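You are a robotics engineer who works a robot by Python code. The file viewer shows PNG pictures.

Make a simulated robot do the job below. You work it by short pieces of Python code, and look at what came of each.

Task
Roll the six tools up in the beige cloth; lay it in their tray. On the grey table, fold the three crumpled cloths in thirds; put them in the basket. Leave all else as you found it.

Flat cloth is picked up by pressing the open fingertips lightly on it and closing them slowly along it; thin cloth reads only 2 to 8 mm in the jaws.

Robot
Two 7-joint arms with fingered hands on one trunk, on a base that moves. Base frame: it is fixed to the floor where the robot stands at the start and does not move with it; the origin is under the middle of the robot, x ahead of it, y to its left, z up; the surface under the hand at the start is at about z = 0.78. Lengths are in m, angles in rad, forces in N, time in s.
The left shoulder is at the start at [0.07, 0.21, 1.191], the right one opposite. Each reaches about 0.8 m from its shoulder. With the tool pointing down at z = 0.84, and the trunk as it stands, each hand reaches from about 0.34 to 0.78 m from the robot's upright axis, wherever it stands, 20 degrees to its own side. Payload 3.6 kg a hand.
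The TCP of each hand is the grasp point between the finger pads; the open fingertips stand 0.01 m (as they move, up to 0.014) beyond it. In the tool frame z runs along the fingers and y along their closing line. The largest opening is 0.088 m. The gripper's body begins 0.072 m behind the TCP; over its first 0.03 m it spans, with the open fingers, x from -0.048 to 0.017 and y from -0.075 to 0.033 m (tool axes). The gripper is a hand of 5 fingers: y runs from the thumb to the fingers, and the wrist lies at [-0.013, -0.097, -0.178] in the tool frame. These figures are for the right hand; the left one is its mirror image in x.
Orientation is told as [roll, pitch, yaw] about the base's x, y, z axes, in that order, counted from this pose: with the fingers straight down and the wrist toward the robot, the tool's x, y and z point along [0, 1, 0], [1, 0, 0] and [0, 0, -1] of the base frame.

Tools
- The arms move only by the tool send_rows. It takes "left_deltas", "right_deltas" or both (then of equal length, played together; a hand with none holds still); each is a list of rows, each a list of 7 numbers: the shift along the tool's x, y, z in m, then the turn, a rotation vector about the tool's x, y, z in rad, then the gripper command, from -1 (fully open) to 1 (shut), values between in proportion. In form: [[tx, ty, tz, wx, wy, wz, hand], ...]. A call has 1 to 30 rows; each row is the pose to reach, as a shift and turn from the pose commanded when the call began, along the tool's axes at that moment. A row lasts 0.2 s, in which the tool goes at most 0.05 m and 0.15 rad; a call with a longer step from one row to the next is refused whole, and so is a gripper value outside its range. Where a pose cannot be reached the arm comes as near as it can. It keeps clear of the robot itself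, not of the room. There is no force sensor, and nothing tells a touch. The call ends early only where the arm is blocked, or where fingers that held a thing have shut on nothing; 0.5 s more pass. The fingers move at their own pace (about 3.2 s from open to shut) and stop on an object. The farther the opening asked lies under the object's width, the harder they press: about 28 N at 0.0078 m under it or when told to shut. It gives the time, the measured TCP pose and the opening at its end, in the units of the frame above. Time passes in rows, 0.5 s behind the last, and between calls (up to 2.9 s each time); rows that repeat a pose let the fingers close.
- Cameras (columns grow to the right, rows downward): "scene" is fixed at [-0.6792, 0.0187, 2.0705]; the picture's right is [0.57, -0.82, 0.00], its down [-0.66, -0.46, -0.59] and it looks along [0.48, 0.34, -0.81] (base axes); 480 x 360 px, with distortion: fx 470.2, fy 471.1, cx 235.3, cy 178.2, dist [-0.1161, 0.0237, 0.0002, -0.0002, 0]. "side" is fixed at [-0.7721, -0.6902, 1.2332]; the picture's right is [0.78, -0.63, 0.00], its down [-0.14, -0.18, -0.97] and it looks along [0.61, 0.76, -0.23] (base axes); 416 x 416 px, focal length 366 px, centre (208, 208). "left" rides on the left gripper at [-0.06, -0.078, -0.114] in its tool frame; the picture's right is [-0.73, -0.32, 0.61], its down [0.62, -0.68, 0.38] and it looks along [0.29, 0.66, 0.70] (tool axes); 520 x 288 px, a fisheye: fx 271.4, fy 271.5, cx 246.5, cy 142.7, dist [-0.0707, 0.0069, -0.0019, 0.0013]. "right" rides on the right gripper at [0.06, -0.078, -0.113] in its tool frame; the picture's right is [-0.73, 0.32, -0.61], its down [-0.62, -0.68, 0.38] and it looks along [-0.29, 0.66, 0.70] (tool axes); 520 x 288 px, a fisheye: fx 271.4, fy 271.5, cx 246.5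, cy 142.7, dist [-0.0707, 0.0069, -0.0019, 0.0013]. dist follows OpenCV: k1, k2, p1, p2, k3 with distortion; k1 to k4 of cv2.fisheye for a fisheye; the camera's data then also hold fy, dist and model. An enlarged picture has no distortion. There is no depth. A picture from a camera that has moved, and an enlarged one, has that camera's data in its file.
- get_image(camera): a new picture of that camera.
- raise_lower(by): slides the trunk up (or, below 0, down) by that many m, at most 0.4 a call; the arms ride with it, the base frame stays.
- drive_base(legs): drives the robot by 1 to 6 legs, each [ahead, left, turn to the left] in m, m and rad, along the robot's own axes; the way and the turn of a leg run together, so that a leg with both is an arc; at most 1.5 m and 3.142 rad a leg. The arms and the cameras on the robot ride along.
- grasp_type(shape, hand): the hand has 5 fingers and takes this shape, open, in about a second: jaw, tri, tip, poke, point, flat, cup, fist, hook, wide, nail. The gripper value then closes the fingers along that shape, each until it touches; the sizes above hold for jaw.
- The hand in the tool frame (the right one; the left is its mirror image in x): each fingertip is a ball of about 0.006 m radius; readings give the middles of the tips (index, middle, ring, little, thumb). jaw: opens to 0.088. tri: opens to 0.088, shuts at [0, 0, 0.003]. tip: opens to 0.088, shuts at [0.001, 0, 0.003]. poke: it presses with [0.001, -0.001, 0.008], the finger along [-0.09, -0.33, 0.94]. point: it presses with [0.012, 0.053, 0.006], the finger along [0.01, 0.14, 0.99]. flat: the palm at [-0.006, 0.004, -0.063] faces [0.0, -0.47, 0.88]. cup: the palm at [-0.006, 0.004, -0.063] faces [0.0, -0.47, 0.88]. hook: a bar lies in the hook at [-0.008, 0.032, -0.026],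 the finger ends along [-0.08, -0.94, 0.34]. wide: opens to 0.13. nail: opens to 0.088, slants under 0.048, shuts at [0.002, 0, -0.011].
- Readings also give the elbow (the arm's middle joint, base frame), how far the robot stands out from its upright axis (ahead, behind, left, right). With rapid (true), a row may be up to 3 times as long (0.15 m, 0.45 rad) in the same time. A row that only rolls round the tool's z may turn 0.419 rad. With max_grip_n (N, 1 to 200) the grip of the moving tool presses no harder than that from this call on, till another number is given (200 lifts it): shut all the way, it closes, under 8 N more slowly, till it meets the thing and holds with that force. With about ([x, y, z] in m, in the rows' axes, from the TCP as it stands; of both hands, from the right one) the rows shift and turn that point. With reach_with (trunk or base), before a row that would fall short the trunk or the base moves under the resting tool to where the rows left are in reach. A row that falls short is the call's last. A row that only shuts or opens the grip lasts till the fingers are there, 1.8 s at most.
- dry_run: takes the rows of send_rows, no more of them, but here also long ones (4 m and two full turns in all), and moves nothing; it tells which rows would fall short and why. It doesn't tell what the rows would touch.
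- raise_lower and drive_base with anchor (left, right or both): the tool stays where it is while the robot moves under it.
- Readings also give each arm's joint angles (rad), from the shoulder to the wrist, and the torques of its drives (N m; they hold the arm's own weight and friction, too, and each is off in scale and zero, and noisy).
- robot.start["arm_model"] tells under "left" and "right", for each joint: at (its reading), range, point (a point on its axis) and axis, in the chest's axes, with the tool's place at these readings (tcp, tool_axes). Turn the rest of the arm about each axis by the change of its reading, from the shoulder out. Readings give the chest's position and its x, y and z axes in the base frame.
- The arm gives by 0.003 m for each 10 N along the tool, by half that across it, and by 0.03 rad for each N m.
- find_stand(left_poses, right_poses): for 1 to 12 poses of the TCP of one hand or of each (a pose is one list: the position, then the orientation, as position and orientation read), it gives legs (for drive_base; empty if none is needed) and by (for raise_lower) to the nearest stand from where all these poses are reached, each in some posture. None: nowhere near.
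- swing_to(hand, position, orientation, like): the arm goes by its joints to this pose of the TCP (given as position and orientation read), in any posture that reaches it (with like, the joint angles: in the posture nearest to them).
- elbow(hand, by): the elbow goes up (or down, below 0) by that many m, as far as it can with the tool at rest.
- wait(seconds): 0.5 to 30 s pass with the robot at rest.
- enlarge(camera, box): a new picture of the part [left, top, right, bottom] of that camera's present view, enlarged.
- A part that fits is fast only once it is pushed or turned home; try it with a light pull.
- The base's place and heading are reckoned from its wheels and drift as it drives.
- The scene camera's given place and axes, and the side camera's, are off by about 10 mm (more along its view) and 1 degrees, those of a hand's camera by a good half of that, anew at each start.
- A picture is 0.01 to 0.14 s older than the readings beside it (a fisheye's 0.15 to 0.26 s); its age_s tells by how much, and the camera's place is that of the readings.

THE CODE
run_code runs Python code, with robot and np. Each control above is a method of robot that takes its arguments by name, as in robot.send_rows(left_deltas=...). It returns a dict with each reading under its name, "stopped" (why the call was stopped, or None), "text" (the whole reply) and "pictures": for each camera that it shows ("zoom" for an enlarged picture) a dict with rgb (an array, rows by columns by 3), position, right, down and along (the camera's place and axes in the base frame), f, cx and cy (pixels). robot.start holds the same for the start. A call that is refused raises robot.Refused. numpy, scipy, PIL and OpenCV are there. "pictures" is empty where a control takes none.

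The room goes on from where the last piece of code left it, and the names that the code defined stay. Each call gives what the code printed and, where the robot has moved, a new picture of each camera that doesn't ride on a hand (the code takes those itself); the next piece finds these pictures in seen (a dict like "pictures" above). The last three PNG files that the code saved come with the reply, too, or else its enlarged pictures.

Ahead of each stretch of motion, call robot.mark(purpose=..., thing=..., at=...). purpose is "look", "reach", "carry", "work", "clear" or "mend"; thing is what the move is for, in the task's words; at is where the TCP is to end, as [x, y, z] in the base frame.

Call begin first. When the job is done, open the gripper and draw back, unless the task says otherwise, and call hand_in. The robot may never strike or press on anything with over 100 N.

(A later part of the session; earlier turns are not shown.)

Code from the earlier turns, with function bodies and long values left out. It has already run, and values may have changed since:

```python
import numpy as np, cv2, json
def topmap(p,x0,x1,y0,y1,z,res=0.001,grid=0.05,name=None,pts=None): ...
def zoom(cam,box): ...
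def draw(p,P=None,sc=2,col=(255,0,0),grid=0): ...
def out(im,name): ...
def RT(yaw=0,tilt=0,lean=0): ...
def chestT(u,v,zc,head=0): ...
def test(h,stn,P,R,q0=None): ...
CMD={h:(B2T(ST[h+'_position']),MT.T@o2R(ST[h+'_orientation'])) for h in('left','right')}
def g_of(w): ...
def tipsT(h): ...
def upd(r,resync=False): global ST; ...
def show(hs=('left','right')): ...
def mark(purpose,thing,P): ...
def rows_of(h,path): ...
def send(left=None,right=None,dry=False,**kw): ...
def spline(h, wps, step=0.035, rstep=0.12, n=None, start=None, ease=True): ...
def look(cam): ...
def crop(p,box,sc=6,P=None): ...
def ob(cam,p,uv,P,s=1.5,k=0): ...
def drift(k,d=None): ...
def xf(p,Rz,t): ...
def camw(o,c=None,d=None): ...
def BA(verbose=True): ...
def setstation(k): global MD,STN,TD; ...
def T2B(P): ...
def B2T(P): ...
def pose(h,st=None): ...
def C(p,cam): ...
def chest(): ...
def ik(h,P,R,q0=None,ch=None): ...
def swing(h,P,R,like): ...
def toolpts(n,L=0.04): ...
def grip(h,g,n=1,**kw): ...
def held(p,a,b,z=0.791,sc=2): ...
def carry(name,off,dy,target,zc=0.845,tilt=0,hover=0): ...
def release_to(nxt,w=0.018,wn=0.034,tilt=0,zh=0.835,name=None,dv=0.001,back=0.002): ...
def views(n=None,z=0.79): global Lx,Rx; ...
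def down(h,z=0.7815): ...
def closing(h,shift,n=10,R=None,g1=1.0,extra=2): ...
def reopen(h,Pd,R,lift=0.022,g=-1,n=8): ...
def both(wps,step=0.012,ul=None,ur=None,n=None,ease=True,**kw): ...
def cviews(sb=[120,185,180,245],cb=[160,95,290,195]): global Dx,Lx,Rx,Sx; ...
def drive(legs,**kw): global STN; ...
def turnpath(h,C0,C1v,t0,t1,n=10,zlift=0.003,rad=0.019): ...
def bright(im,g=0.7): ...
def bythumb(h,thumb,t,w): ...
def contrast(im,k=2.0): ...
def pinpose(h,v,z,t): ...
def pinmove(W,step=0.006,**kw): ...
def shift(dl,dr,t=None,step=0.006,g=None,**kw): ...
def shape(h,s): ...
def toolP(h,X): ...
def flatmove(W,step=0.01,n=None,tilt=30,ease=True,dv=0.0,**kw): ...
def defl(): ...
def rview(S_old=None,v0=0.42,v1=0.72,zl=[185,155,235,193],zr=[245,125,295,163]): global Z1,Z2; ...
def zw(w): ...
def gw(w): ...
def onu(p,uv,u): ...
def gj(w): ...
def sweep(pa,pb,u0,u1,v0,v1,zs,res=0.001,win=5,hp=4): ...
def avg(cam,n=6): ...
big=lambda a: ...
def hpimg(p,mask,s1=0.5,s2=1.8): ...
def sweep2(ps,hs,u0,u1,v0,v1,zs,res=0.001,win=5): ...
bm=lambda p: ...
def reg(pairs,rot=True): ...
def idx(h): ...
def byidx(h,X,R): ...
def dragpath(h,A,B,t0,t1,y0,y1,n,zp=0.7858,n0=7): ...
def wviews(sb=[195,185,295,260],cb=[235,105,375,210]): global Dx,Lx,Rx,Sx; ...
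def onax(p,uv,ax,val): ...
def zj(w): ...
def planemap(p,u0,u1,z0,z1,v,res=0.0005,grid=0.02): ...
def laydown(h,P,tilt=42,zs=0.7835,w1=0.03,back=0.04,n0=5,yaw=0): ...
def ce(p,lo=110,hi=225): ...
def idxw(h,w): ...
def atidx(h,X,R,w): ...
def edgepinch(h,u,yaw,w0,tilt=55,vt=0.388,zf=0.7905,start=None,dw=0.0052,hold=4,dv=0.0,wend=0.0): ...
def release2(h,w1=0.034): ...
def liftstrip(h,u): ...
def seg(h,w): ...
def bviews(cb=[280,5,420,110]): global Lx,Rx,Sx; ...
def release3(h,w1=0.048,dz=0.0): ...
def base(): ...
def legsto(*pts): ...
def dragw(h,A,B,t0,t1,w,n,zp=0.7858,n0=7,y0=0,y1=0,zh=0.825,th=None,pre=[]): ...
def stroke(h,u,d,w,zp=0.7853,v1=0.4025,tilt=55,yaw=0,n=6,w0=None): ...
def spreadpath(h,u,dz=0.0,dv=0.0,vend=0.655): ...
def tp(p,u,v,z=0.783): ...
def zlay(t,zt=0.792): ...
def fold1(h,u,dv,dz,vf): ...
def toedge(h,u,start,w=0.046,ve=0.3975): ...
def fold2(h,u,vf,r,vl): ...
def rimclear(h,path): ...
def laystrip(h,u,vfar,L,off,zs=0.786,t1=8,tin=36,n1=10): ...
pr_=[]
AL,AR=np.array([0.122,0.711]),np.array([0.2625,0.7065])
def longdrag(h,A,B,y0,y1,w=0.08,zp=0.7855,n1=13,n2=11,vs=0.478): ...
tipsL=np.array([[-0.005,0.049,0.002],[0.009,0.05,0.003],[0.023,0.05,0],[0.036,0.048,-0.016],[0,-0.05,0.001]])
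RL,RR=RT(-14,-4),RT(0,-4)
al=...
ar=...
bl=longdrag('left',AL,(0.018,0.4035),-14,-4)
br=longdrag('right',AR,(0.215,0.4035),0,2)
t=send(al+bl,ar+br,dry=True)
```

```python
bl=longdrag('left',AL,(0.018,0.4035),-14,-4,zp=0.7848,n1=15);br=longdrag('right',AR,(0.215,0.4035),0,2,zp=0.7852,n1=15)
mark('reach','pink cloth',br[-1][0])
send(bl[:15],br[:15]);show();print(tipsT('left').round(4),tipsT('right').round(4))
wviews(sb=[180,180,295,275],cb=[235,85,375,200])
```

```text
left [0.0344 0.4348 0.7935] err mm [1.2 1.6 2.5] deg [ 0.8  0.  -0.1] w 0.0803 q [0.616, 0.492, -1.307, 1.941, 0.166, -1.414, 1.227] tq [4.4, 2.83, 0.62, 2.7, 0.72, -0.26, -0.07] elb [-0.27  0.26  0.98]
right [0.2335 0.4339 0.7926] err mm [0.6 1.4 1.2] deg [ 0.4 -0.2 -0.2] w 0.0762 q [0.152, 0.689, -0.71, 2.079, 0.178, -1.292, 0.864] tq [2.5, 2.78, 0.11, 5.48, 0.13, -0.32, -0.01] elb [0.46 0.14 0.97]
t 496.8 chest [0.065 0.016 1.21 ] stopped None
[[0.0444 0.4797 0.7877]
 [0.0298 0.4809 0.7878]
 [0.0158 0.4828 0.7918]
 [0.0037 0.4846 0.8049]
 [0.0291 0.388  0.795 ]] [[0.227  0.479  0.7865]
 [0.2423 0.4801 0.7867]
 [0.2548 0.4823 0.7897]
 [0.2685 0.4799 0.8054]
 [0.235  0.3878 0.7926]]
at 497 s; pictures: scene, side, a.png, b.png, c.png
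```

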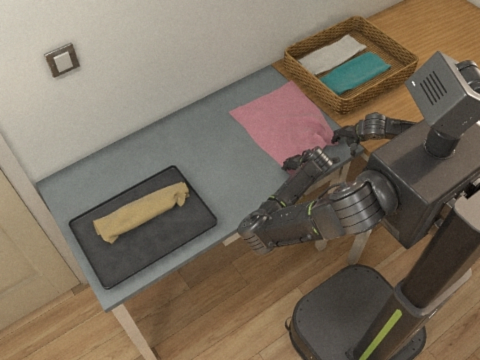

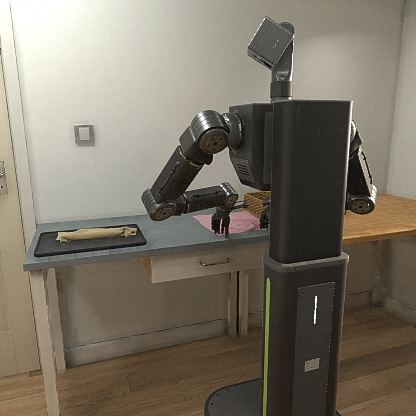

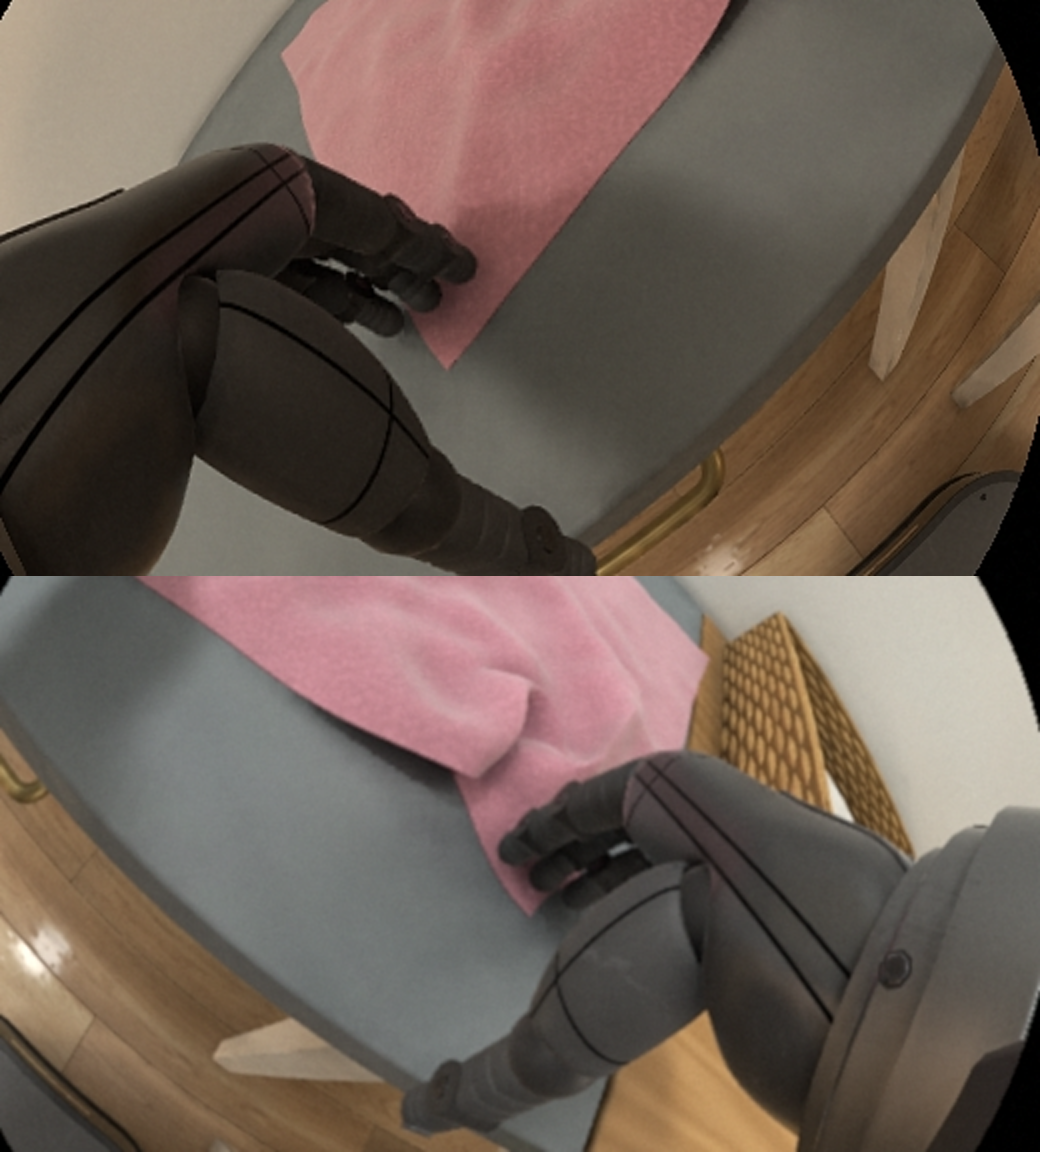

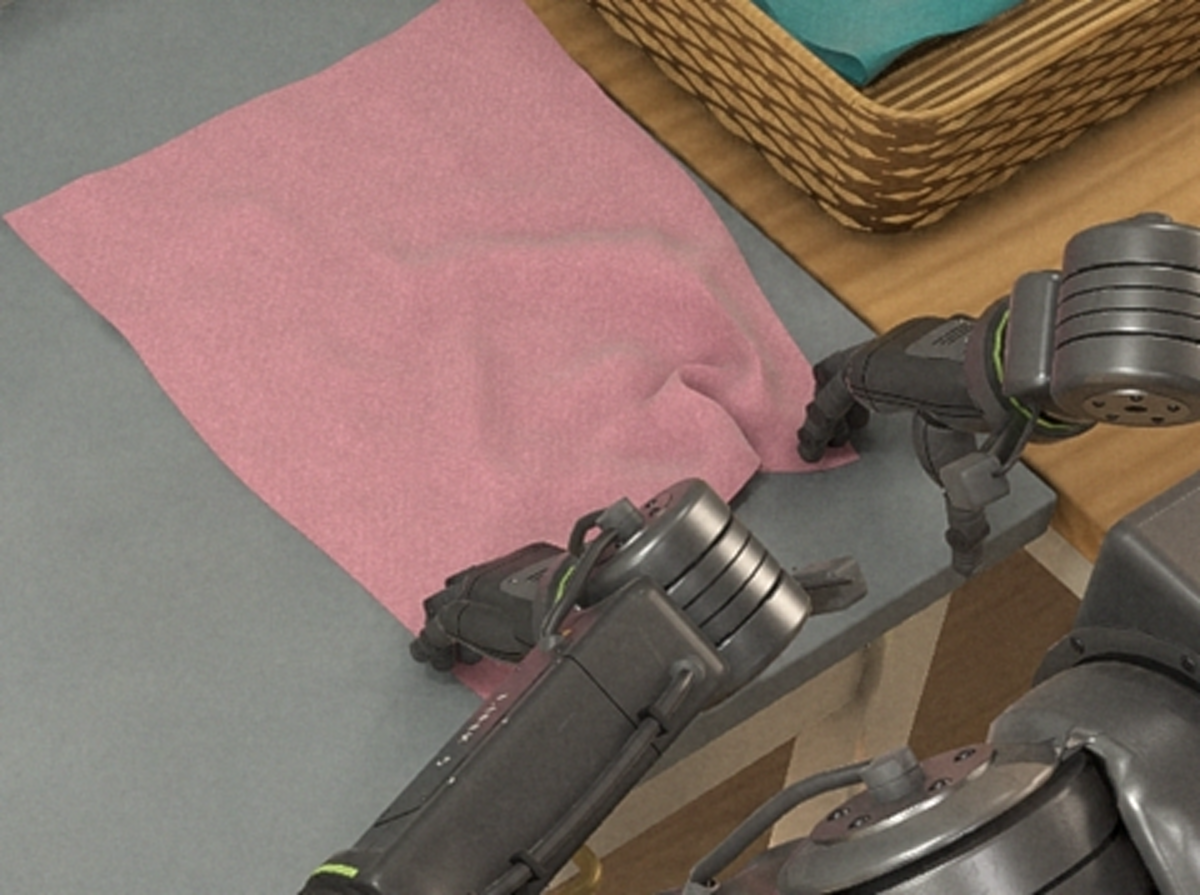

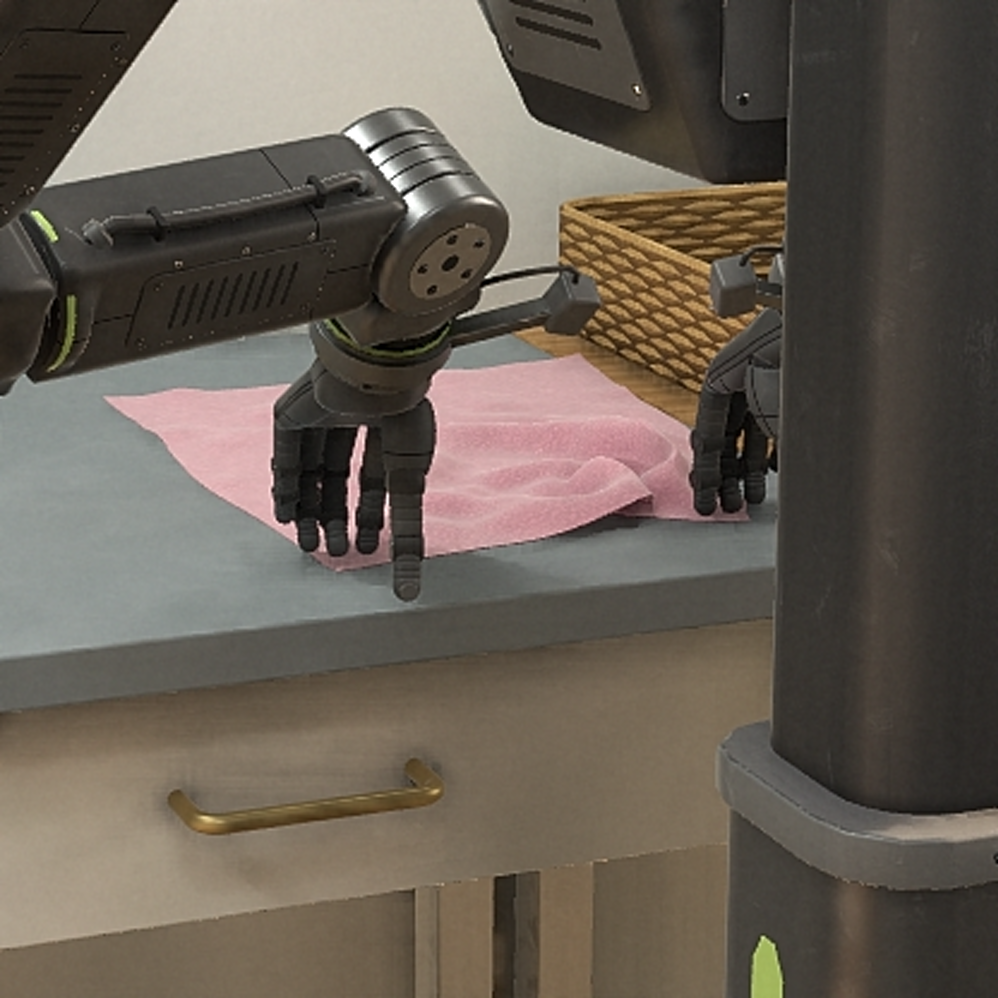

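```python
def tiltdrag(h,A,B,y0,y1,t0=-4,w=0.08,zp=0.785,n=11):
    A=np.array(A);B=np.array(B);ww=np.r_[0.5,0.85,np.ones(n-4),0.8,0.4]
    return [atidx(h,np.r_[A+(B-A)*y,zp],RT(y0+(y1-y0)*y,t0+(55-t0)*y),w) for y in np.cumsum(ww)/ww.sum()]
A={h:(CMD[h][0]+CMD[h][1]@idxw(h,0.08))[:2] for h in CMD};print(A)
bl=tiltdrag('left',A['left'],(0.002,0.4035),-6.4,0,zp=0.7843);br=tiltdrag('right',A['right'],(0.219,0.4035),1.5,0,zp=0.7848)
print([(p[0]+p[1]@np.array([0,-0.046,0.001]))[1:].round(3).tolist() for p in bl[:4]],send(bl,br,dry=True)[:60])
mark('reach','pink cloth',br[-1][0])
send(bl,br);show();print(tipsT('left').round(4),tipsT('right').round(4))
a=C(zoom('left',[170,105,280,205]),'left');b=C(zoom('right',[210,110,320,210]),'right')
out(np.hstack([draw(a,None,1.8),draw(b,None,1.8)]),'a.png')
Sx=C(zoom('scene',[225,75,385,215]),'scene');out(topmap(Sx,-0.08,0.32,0.34,0.78,0.783,0.0004,0.02),'b.png')
s2=C(zoom('scene',[290,140,375,205]),'scene');out(draw(s2,None,2.5),'c.png')
```

```text
{'left': array([0.04319675, 0.478     ]), 'right': array([0.22667904, 0.478     ])}
[[0.383, 0.788], [0.376, 0.779], [0.37, 0.769], [0.364, 0.76]] every row is in reach
left fingertips at the last pose, as n
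left [-0.002   0.3744  0.7493] err mm [ 1.  -0.3  1. ] deg [ 0.4  0.3 -0.4] w 0.0788 q [-0.089, 0.419, -1.161, 1.557, -1.705, -1.215, 2.047] tq [-1.42, 1.99, -0.46, 1.68, 0.64, 0.28, -0.08] elb [-0.25  0.07  0.92]
right [0.2238 0.3743 0.7494] err mm [-0.2 -0.4  0.6] deg [ 0.2 -0.1  0. ] w 0.0766 q [-0.335, 0.524, -0.778, 1.646, -1.911, -0.977, 2.253] tq [-0.76, 1.62, -1.6, 5.07, -0.17, -0.21, -0.01] elb [0.41 0.01 0.94]
t 499.8 chest [0.064 0.014 1.21 ] stopped None
[[ 0.0039  0.4038  0.7858]
 [-0.0109  0.4032  0.7867]
 [-0.0256  0.3998  0.7875]
 [-0.0378  0.389   0.7947]
 [-0.0024  0.3485  0.7099]] [[0.2185 0.4032 0.7859]
 [0.2337 0.4032 0.7857]
 [0.2462 0.4017 0.7888]
 [0.2599 0.3869 0.7947]
 [0.2244 0.3504 0.71  ]]
at 500 s; pictures: scene, side, a.png, b.png, c.png
```

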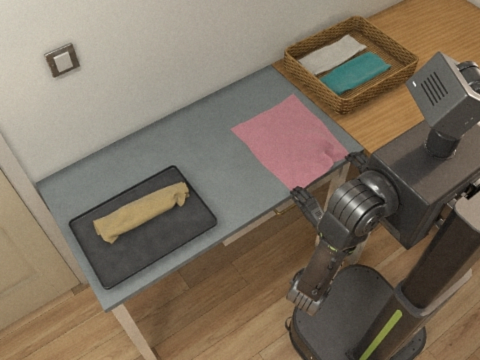

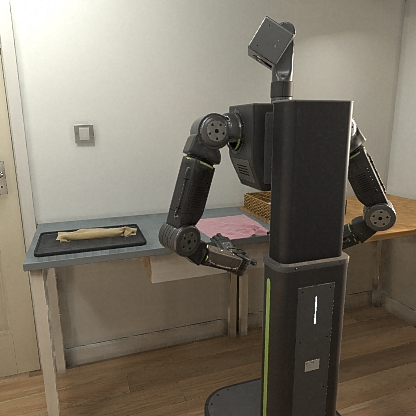

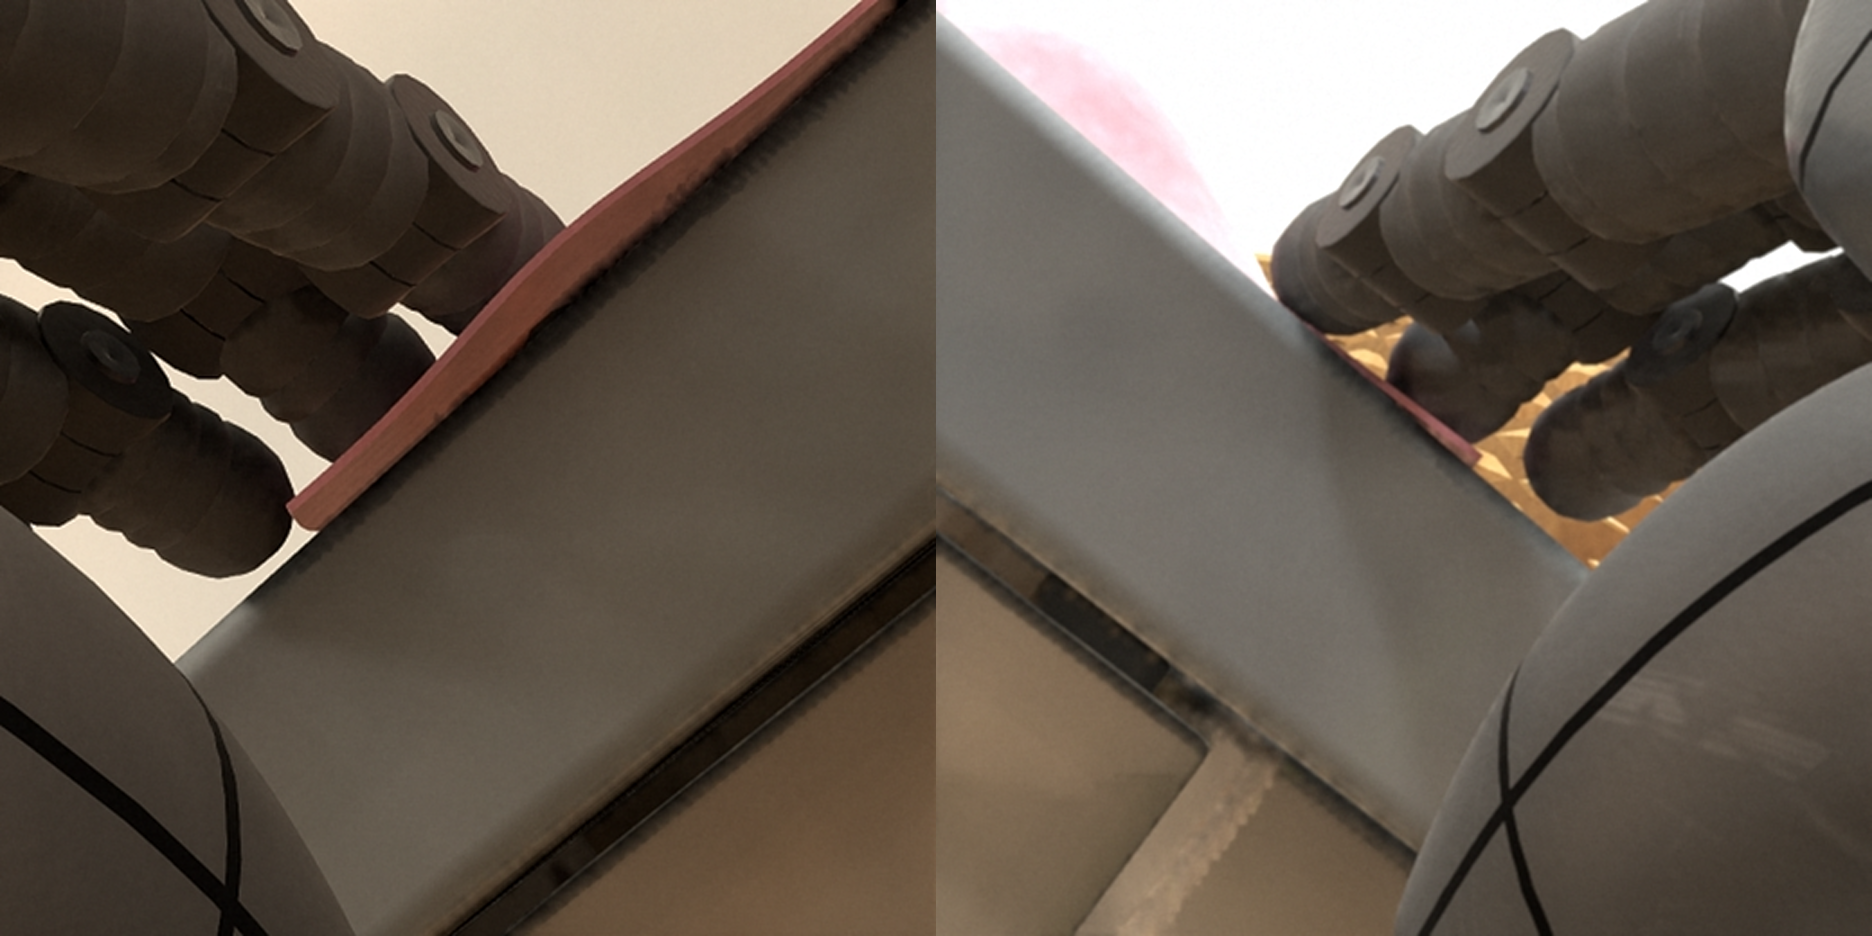

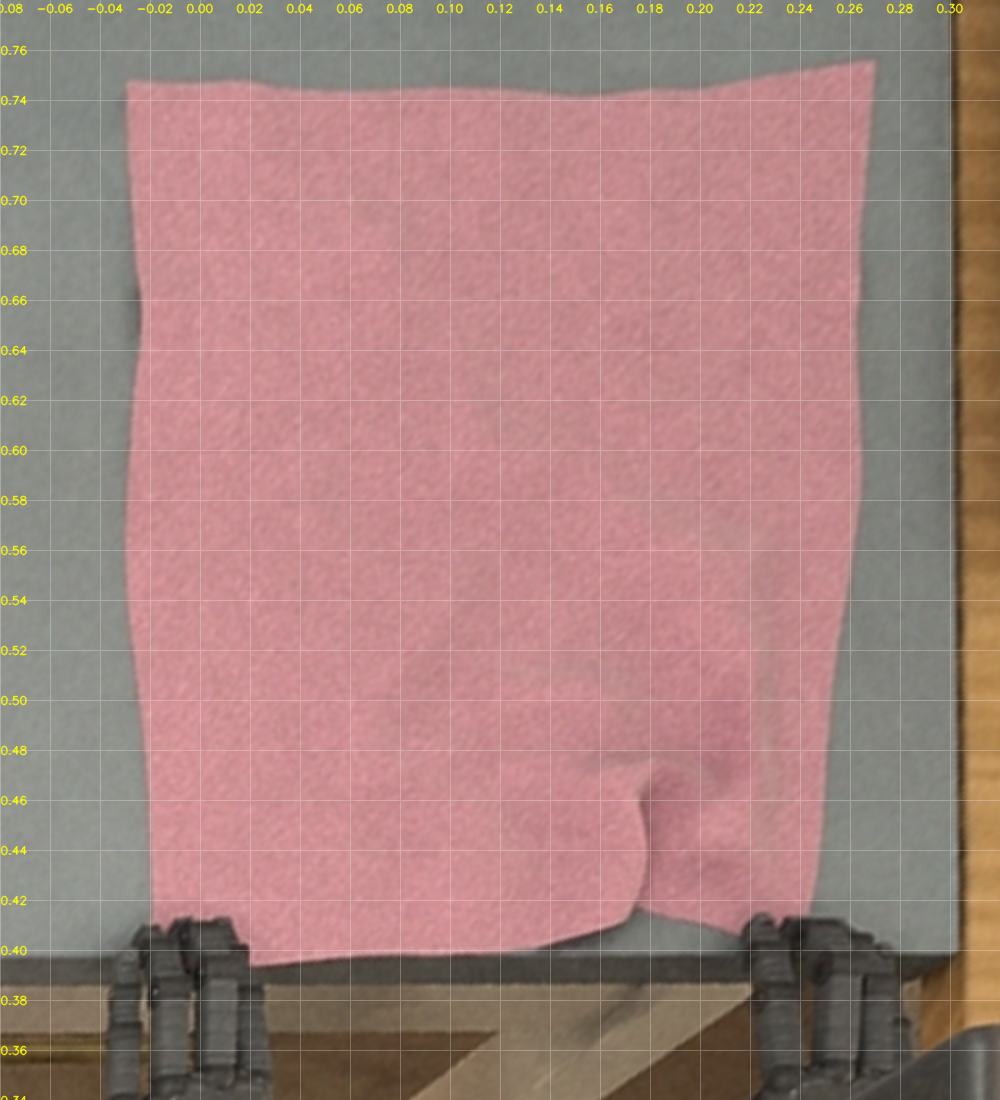

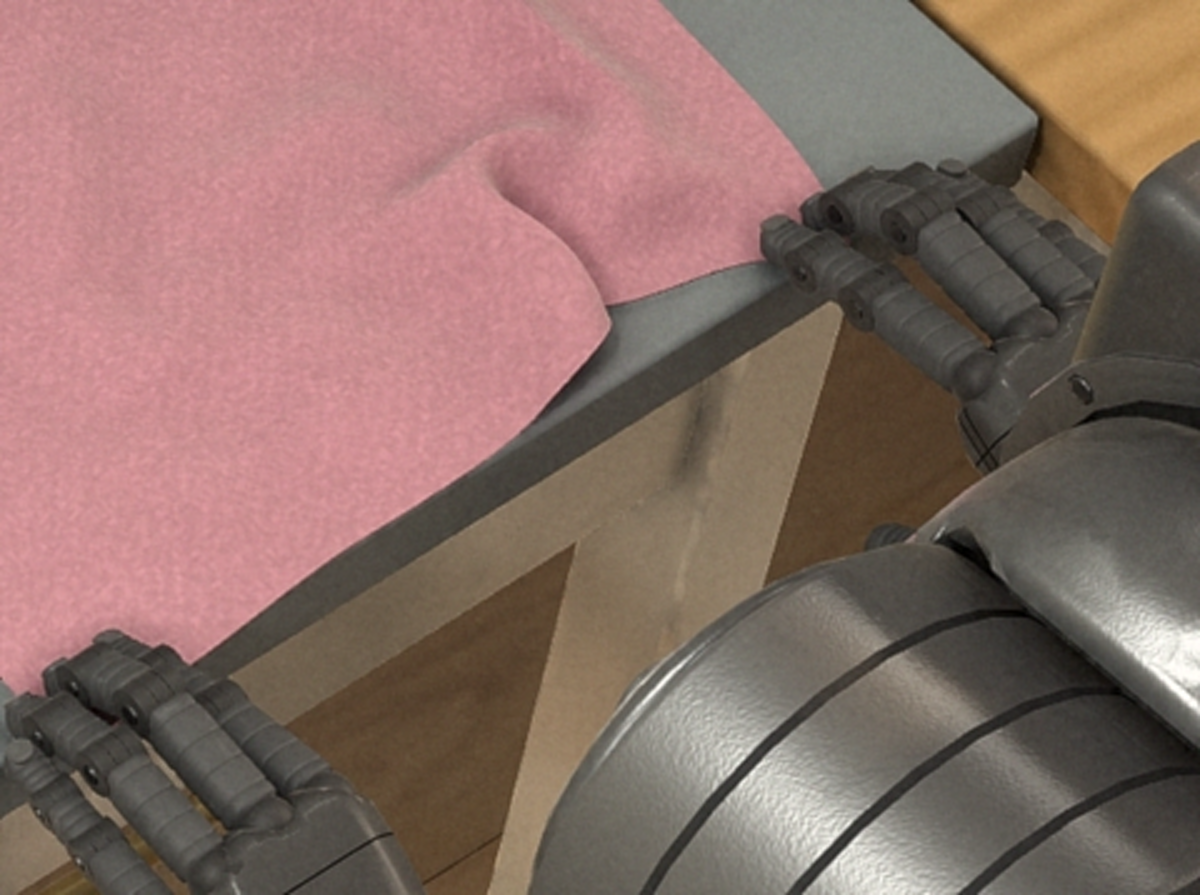

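```python
def stroke2(h,u0,u1,d,w,zp=0.7853,v1=0.4035,tilt=55,yaw=0,n=8,w0=0.08,fr=(0.88,0.62,0.34,0.1,0.0)):
    R=RT(yaw,tilt)
    a=spline(h,[atidx(h,[u0,v1+0.3*d,0.794],R,0.6*w0+0.4*w),atidx(h,[u0,v1+d,0.7935],R,w),atidx(h,[u0,v1+d,zp],R,w)],n=n)
    return a+[atidx(h,[u1+(u0-u1)*f,v1+d*f,zp],R,w) for f in fr]
pl=stroke2('left',0.003,-0.020,0.0185,0.058,zp=0.7845);pr=stroke2('right',0.221,0.218,0.0275,0.058,zp=0.7848)
print(send(pl,pr,dry=True)[:60])
send(pl,pr);show();print(tipsT('left').round(4),tipsT('right').round(4))
a=C(zoom('left',[170,115,280,215]),'left');b=C(zoom('right',[210,120,320,220]),'right')
out(np.hstack([draw(a,None,1.8),draw(b,None,1.8)]),'a.png')
s2=C(zoom('scene',[280,140,375,210]),'scene');out(draw(s2,None,2.5),'c.png');out(topmap(s2,-0.08,0.30,0.34,0.50,0.783,0.0003,0.02),'b.png')
```

```text
every row is in reach
left fingertips at the last pose, as n
left [-0.0249  0.3808  0.7584] err mm [ 0.1 -0.1  0.8] deg [ 0.3  0.1 -0.2] w 0.0577 q [-0.122, 0.476, -1.098, 1.625, -1.703, -1.169, 2.053] tq [-0.27, 3.28, -0.08, 3.75, 0.08, 0.01, -0.09] elb [-0.26  0.06  0.93]
right [0.2229 0.3805 0.7583] err mm [-0.1 -0.4  0.4] deg [ 0.1 -0.1  0. ] w 0.0603 q [-0.333, 0.531, -0.771, 1.682, -1.883, -0.958, 2.22] tq [-1.38, 2.22, -1.92, 5.09, -0.13, -0.09, -0.05] elb [0.41 0.01 0.94]
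t 503.1 chest [0.064 0.014 1.211] stopped None
[[-0.0197  0.4037  0.7865]
 [-0.0342  0.4044  0.7865]
 [-0.0474  0.4002  0.7872]
 [-0.0612  0.3938  0.7938]
 [-0.0249  0.3626  0.7284]] [[0.2169 0.4033 0.7863]
 [0.2314 0.4033 0.7864]
 [0.2464 0.4009 0.7881]
 [0.2579 0.3924 0.7944]
 [0.2233 0.3623 0.727 ]]
at 503 s; pictures: scene, side, a.png, c.png, b.png
```

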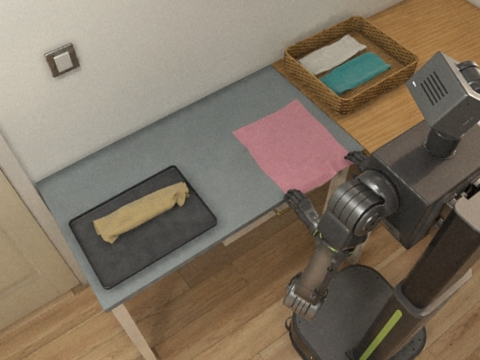

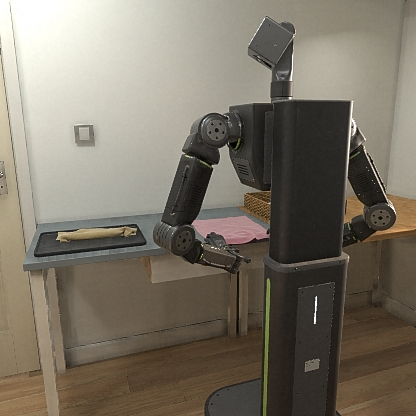

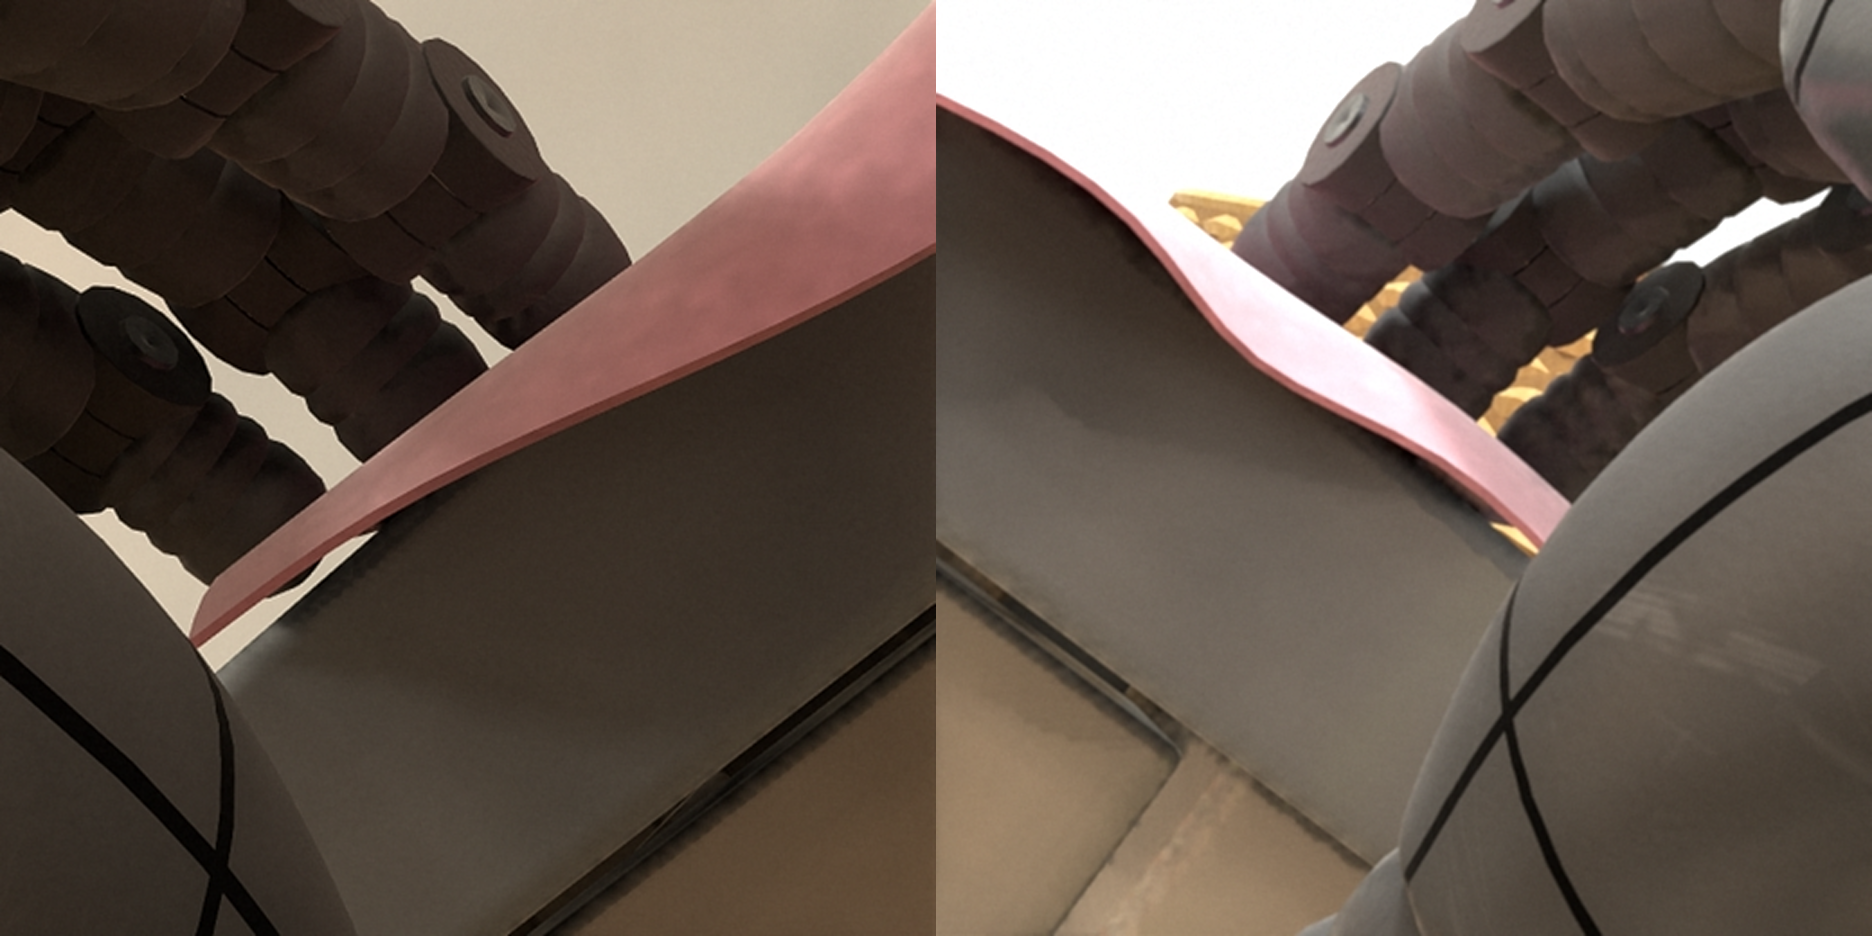

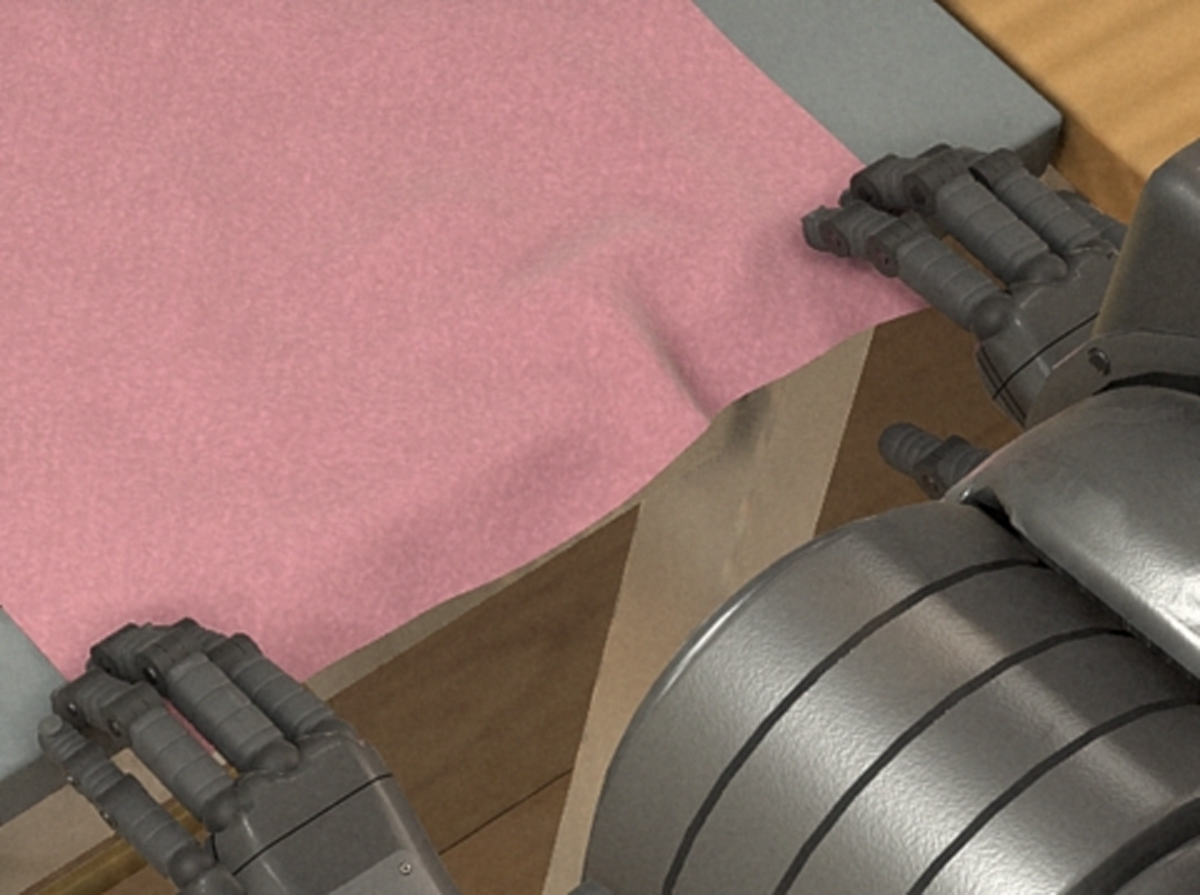

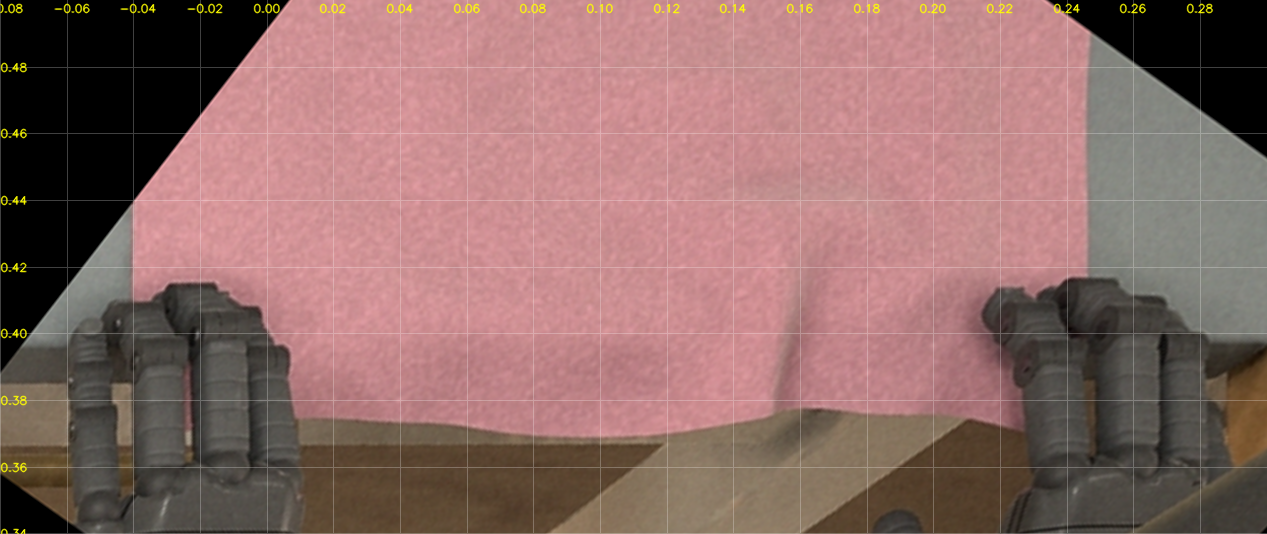

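```python
pl=edgepinch('left',-0.025,0,0.058,vt=0.388,zf=0.7925,dv=0.001,hold=3);pr=edgepinch('right',0.229,0,0.058,vt=0.388,zf=0.7925,dv=0.001,hold=3)
print(send(pl,pr,dry=True)[:60])
mark('reach','pink cloth',pr[-1][0])
send(pl,pr,max_grip_n=12);show()
a=C(zoom('left',[190,140,300,240]),'left');b=C(zoom('right',[190,140,300,240]),'right')
out(np.hstack([draw(a,None,1.8),draw(b,None,1.8)]),'a.png')
Sx=C(zoom('scene',[225,75,385,215]),'scene');out(topmap(Sx,-0.08,0.32,0.34,0.76,0.783,0.0004,0.02),'b.png');print(tipsT('left').round(4),tipsT('right').round(4))
```

```text
every row is in reach
left fingertips at the last pose, as n
left [-0.0253  0.3854  0.7865] err mm [-0.3 -1.4  0.8] deg [ 0.2  0.1 -0.2] w 0.0 q [-0.136, 0.511, -1.072, 1.751, -1.658, -1.14, 1.958] tq [0.92, 2.6, 0.1, 3.64, 0.03, 0.07, -0.13] elb [-0.27  0.06  0.93]
right [0.2286 0.3854 0.7863] err mm [-0.4 -1.4  0.6] deg [ 0.  -0.1 -0. ] w 0.0 q [-0.367, 0.574, -0.73, 1.808, -1.815, -0.916, 2.133] tq [-0.28, 2.14, -0.83, 6.16, -0.17, -0.35, -0.03] elb [0.42 0.01 0.95]
t 507.3 chest [0.064 0.014 1.211] stopped None
[[-0.0166  0.3901  0.7866]
 [-0.0331  0.3879  0.7848]
 [-0.0484  0.3849  0.785 ]
 [-0.0611  0.3783  0.7919]
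 [-0.0239  0.3867  0.7811]] [[0.2198 0.3863 0.7838]
 [0.2391 0.3928 0.7865]
 [0.2509 0.3856 0.7839]
 [0.2646 0.3779 0.7923]
 [0.2323 0.3851 0.7792]]
at 508 s; pictures: scene, side, a.png, b.png
```

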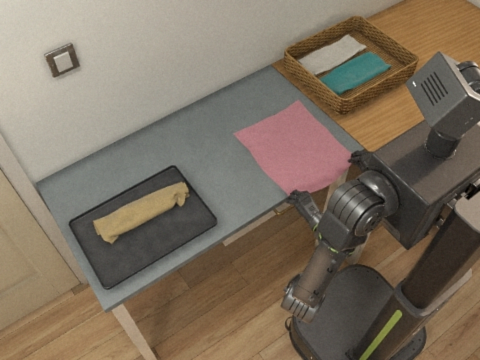

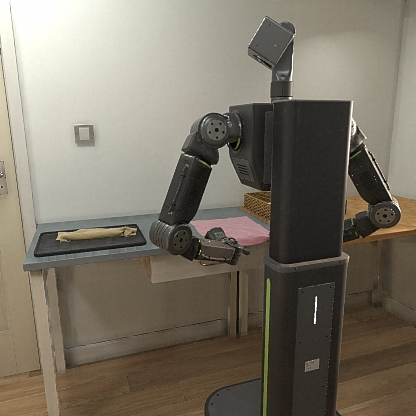

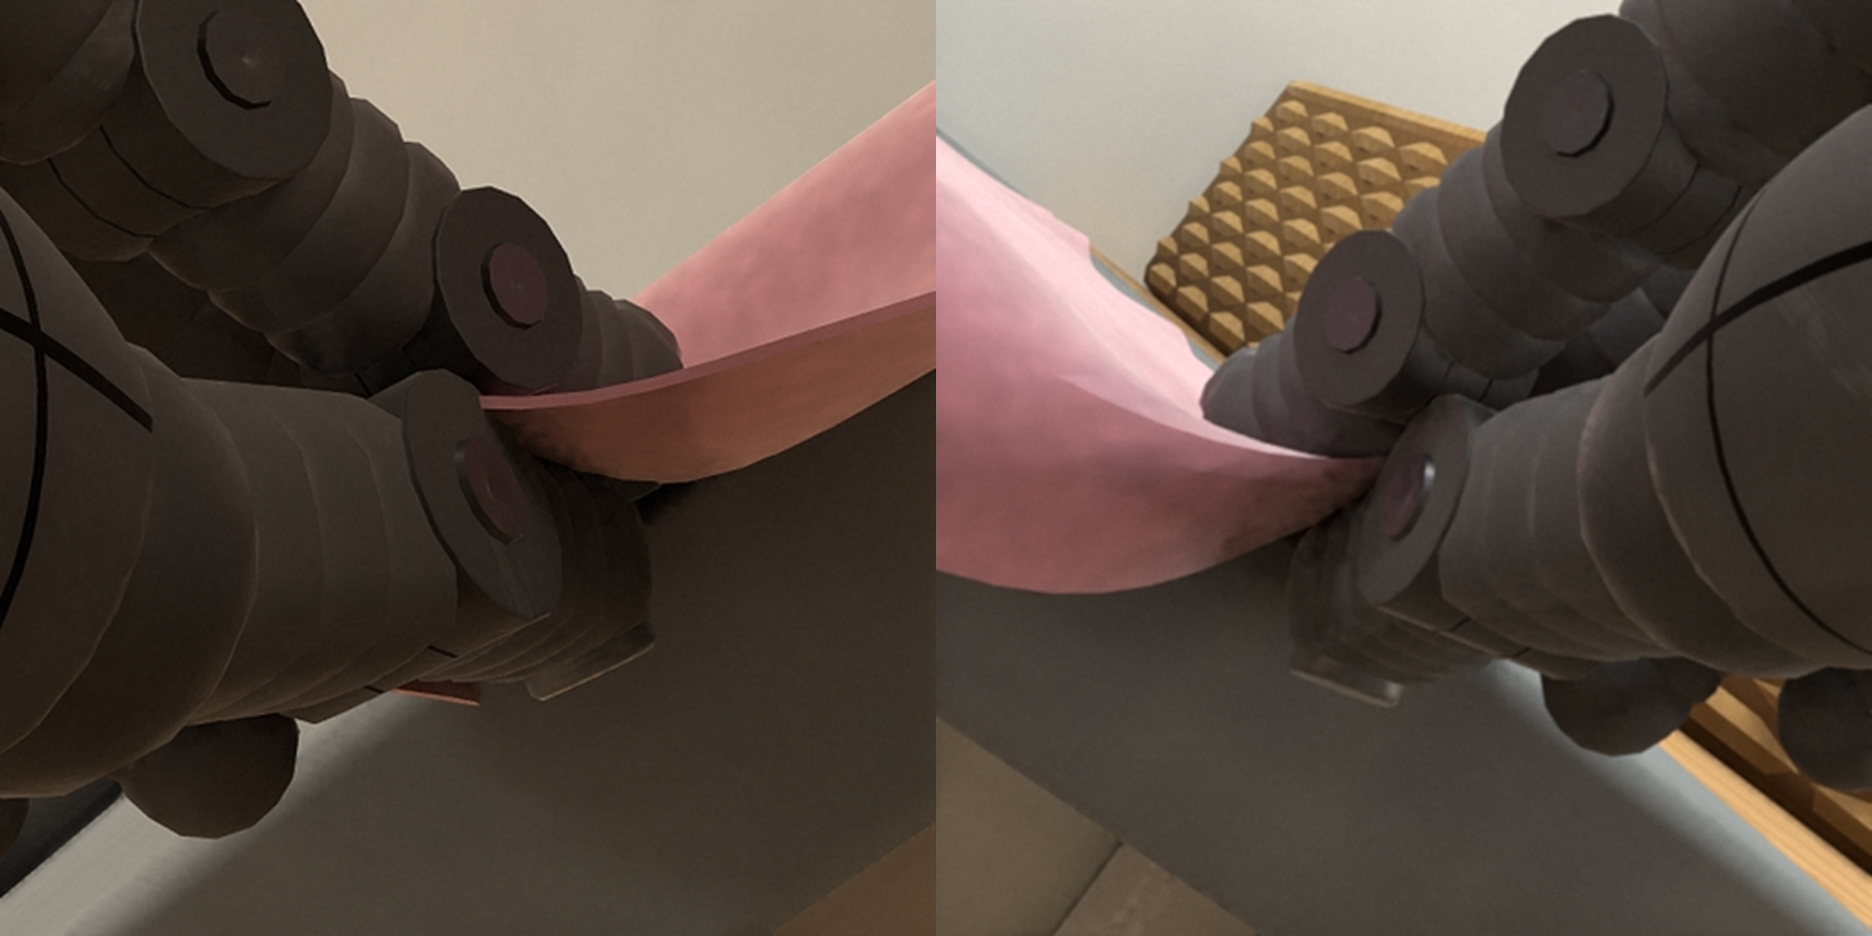

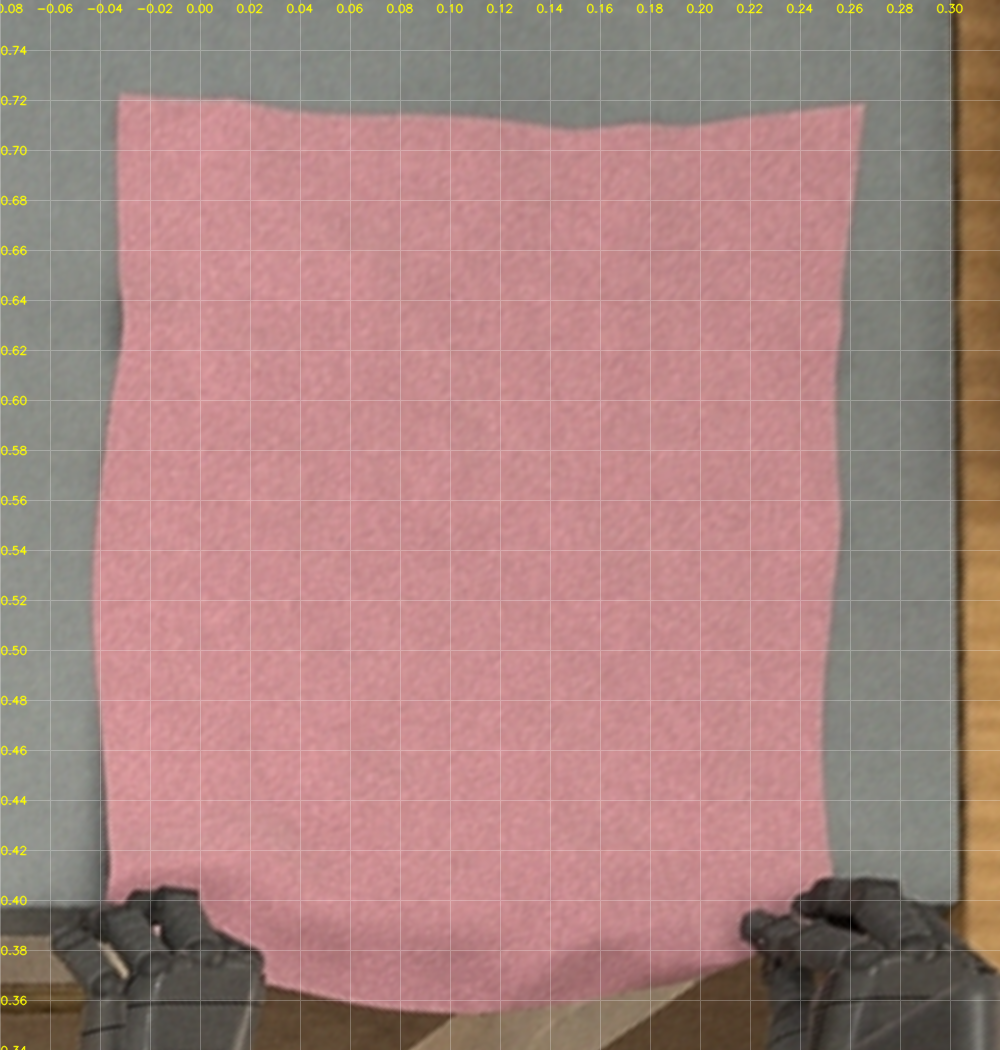

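```python
mark('carry','pink cloth',(0.229,0.362,1.065))
upd(robot.raise_lower(by=0.055),True);show()
Lx,Rx=look('left'),look('right');out(np.vstack([draw(Lx),draw(Rx)]),'a.png')
```

```text
left [-0.0247  0.3865  0.8401] err mm [0. 0. 0.] deg [0. 0. 0.] w 0.0 q [-0.133, 0.511, -1.075, 1.747, -1.655, -1.141, 1.958] tq [1.73, 2.03, 0.4, 5.04, -0.38, -0.12, -0.13] elb [-0.27  0.06  0.99]
right [0.2289 0.3866 0.8402] err mm [0. 0. 0.] deg [0. 0. 0.] w 0.0 q [-0.374, 0.565, -0.714, 1.806, -1.826, -0.902, 2.14] tq [0.29, 1.73, -0.79, 7.29, -0.46, -0.42, -0.07] elb [0.42 0.01 1.01]
t 509.2 chest [0.064 0.015 1.265] stopped None
at 509 s; pictures: scene, side, a.png
```

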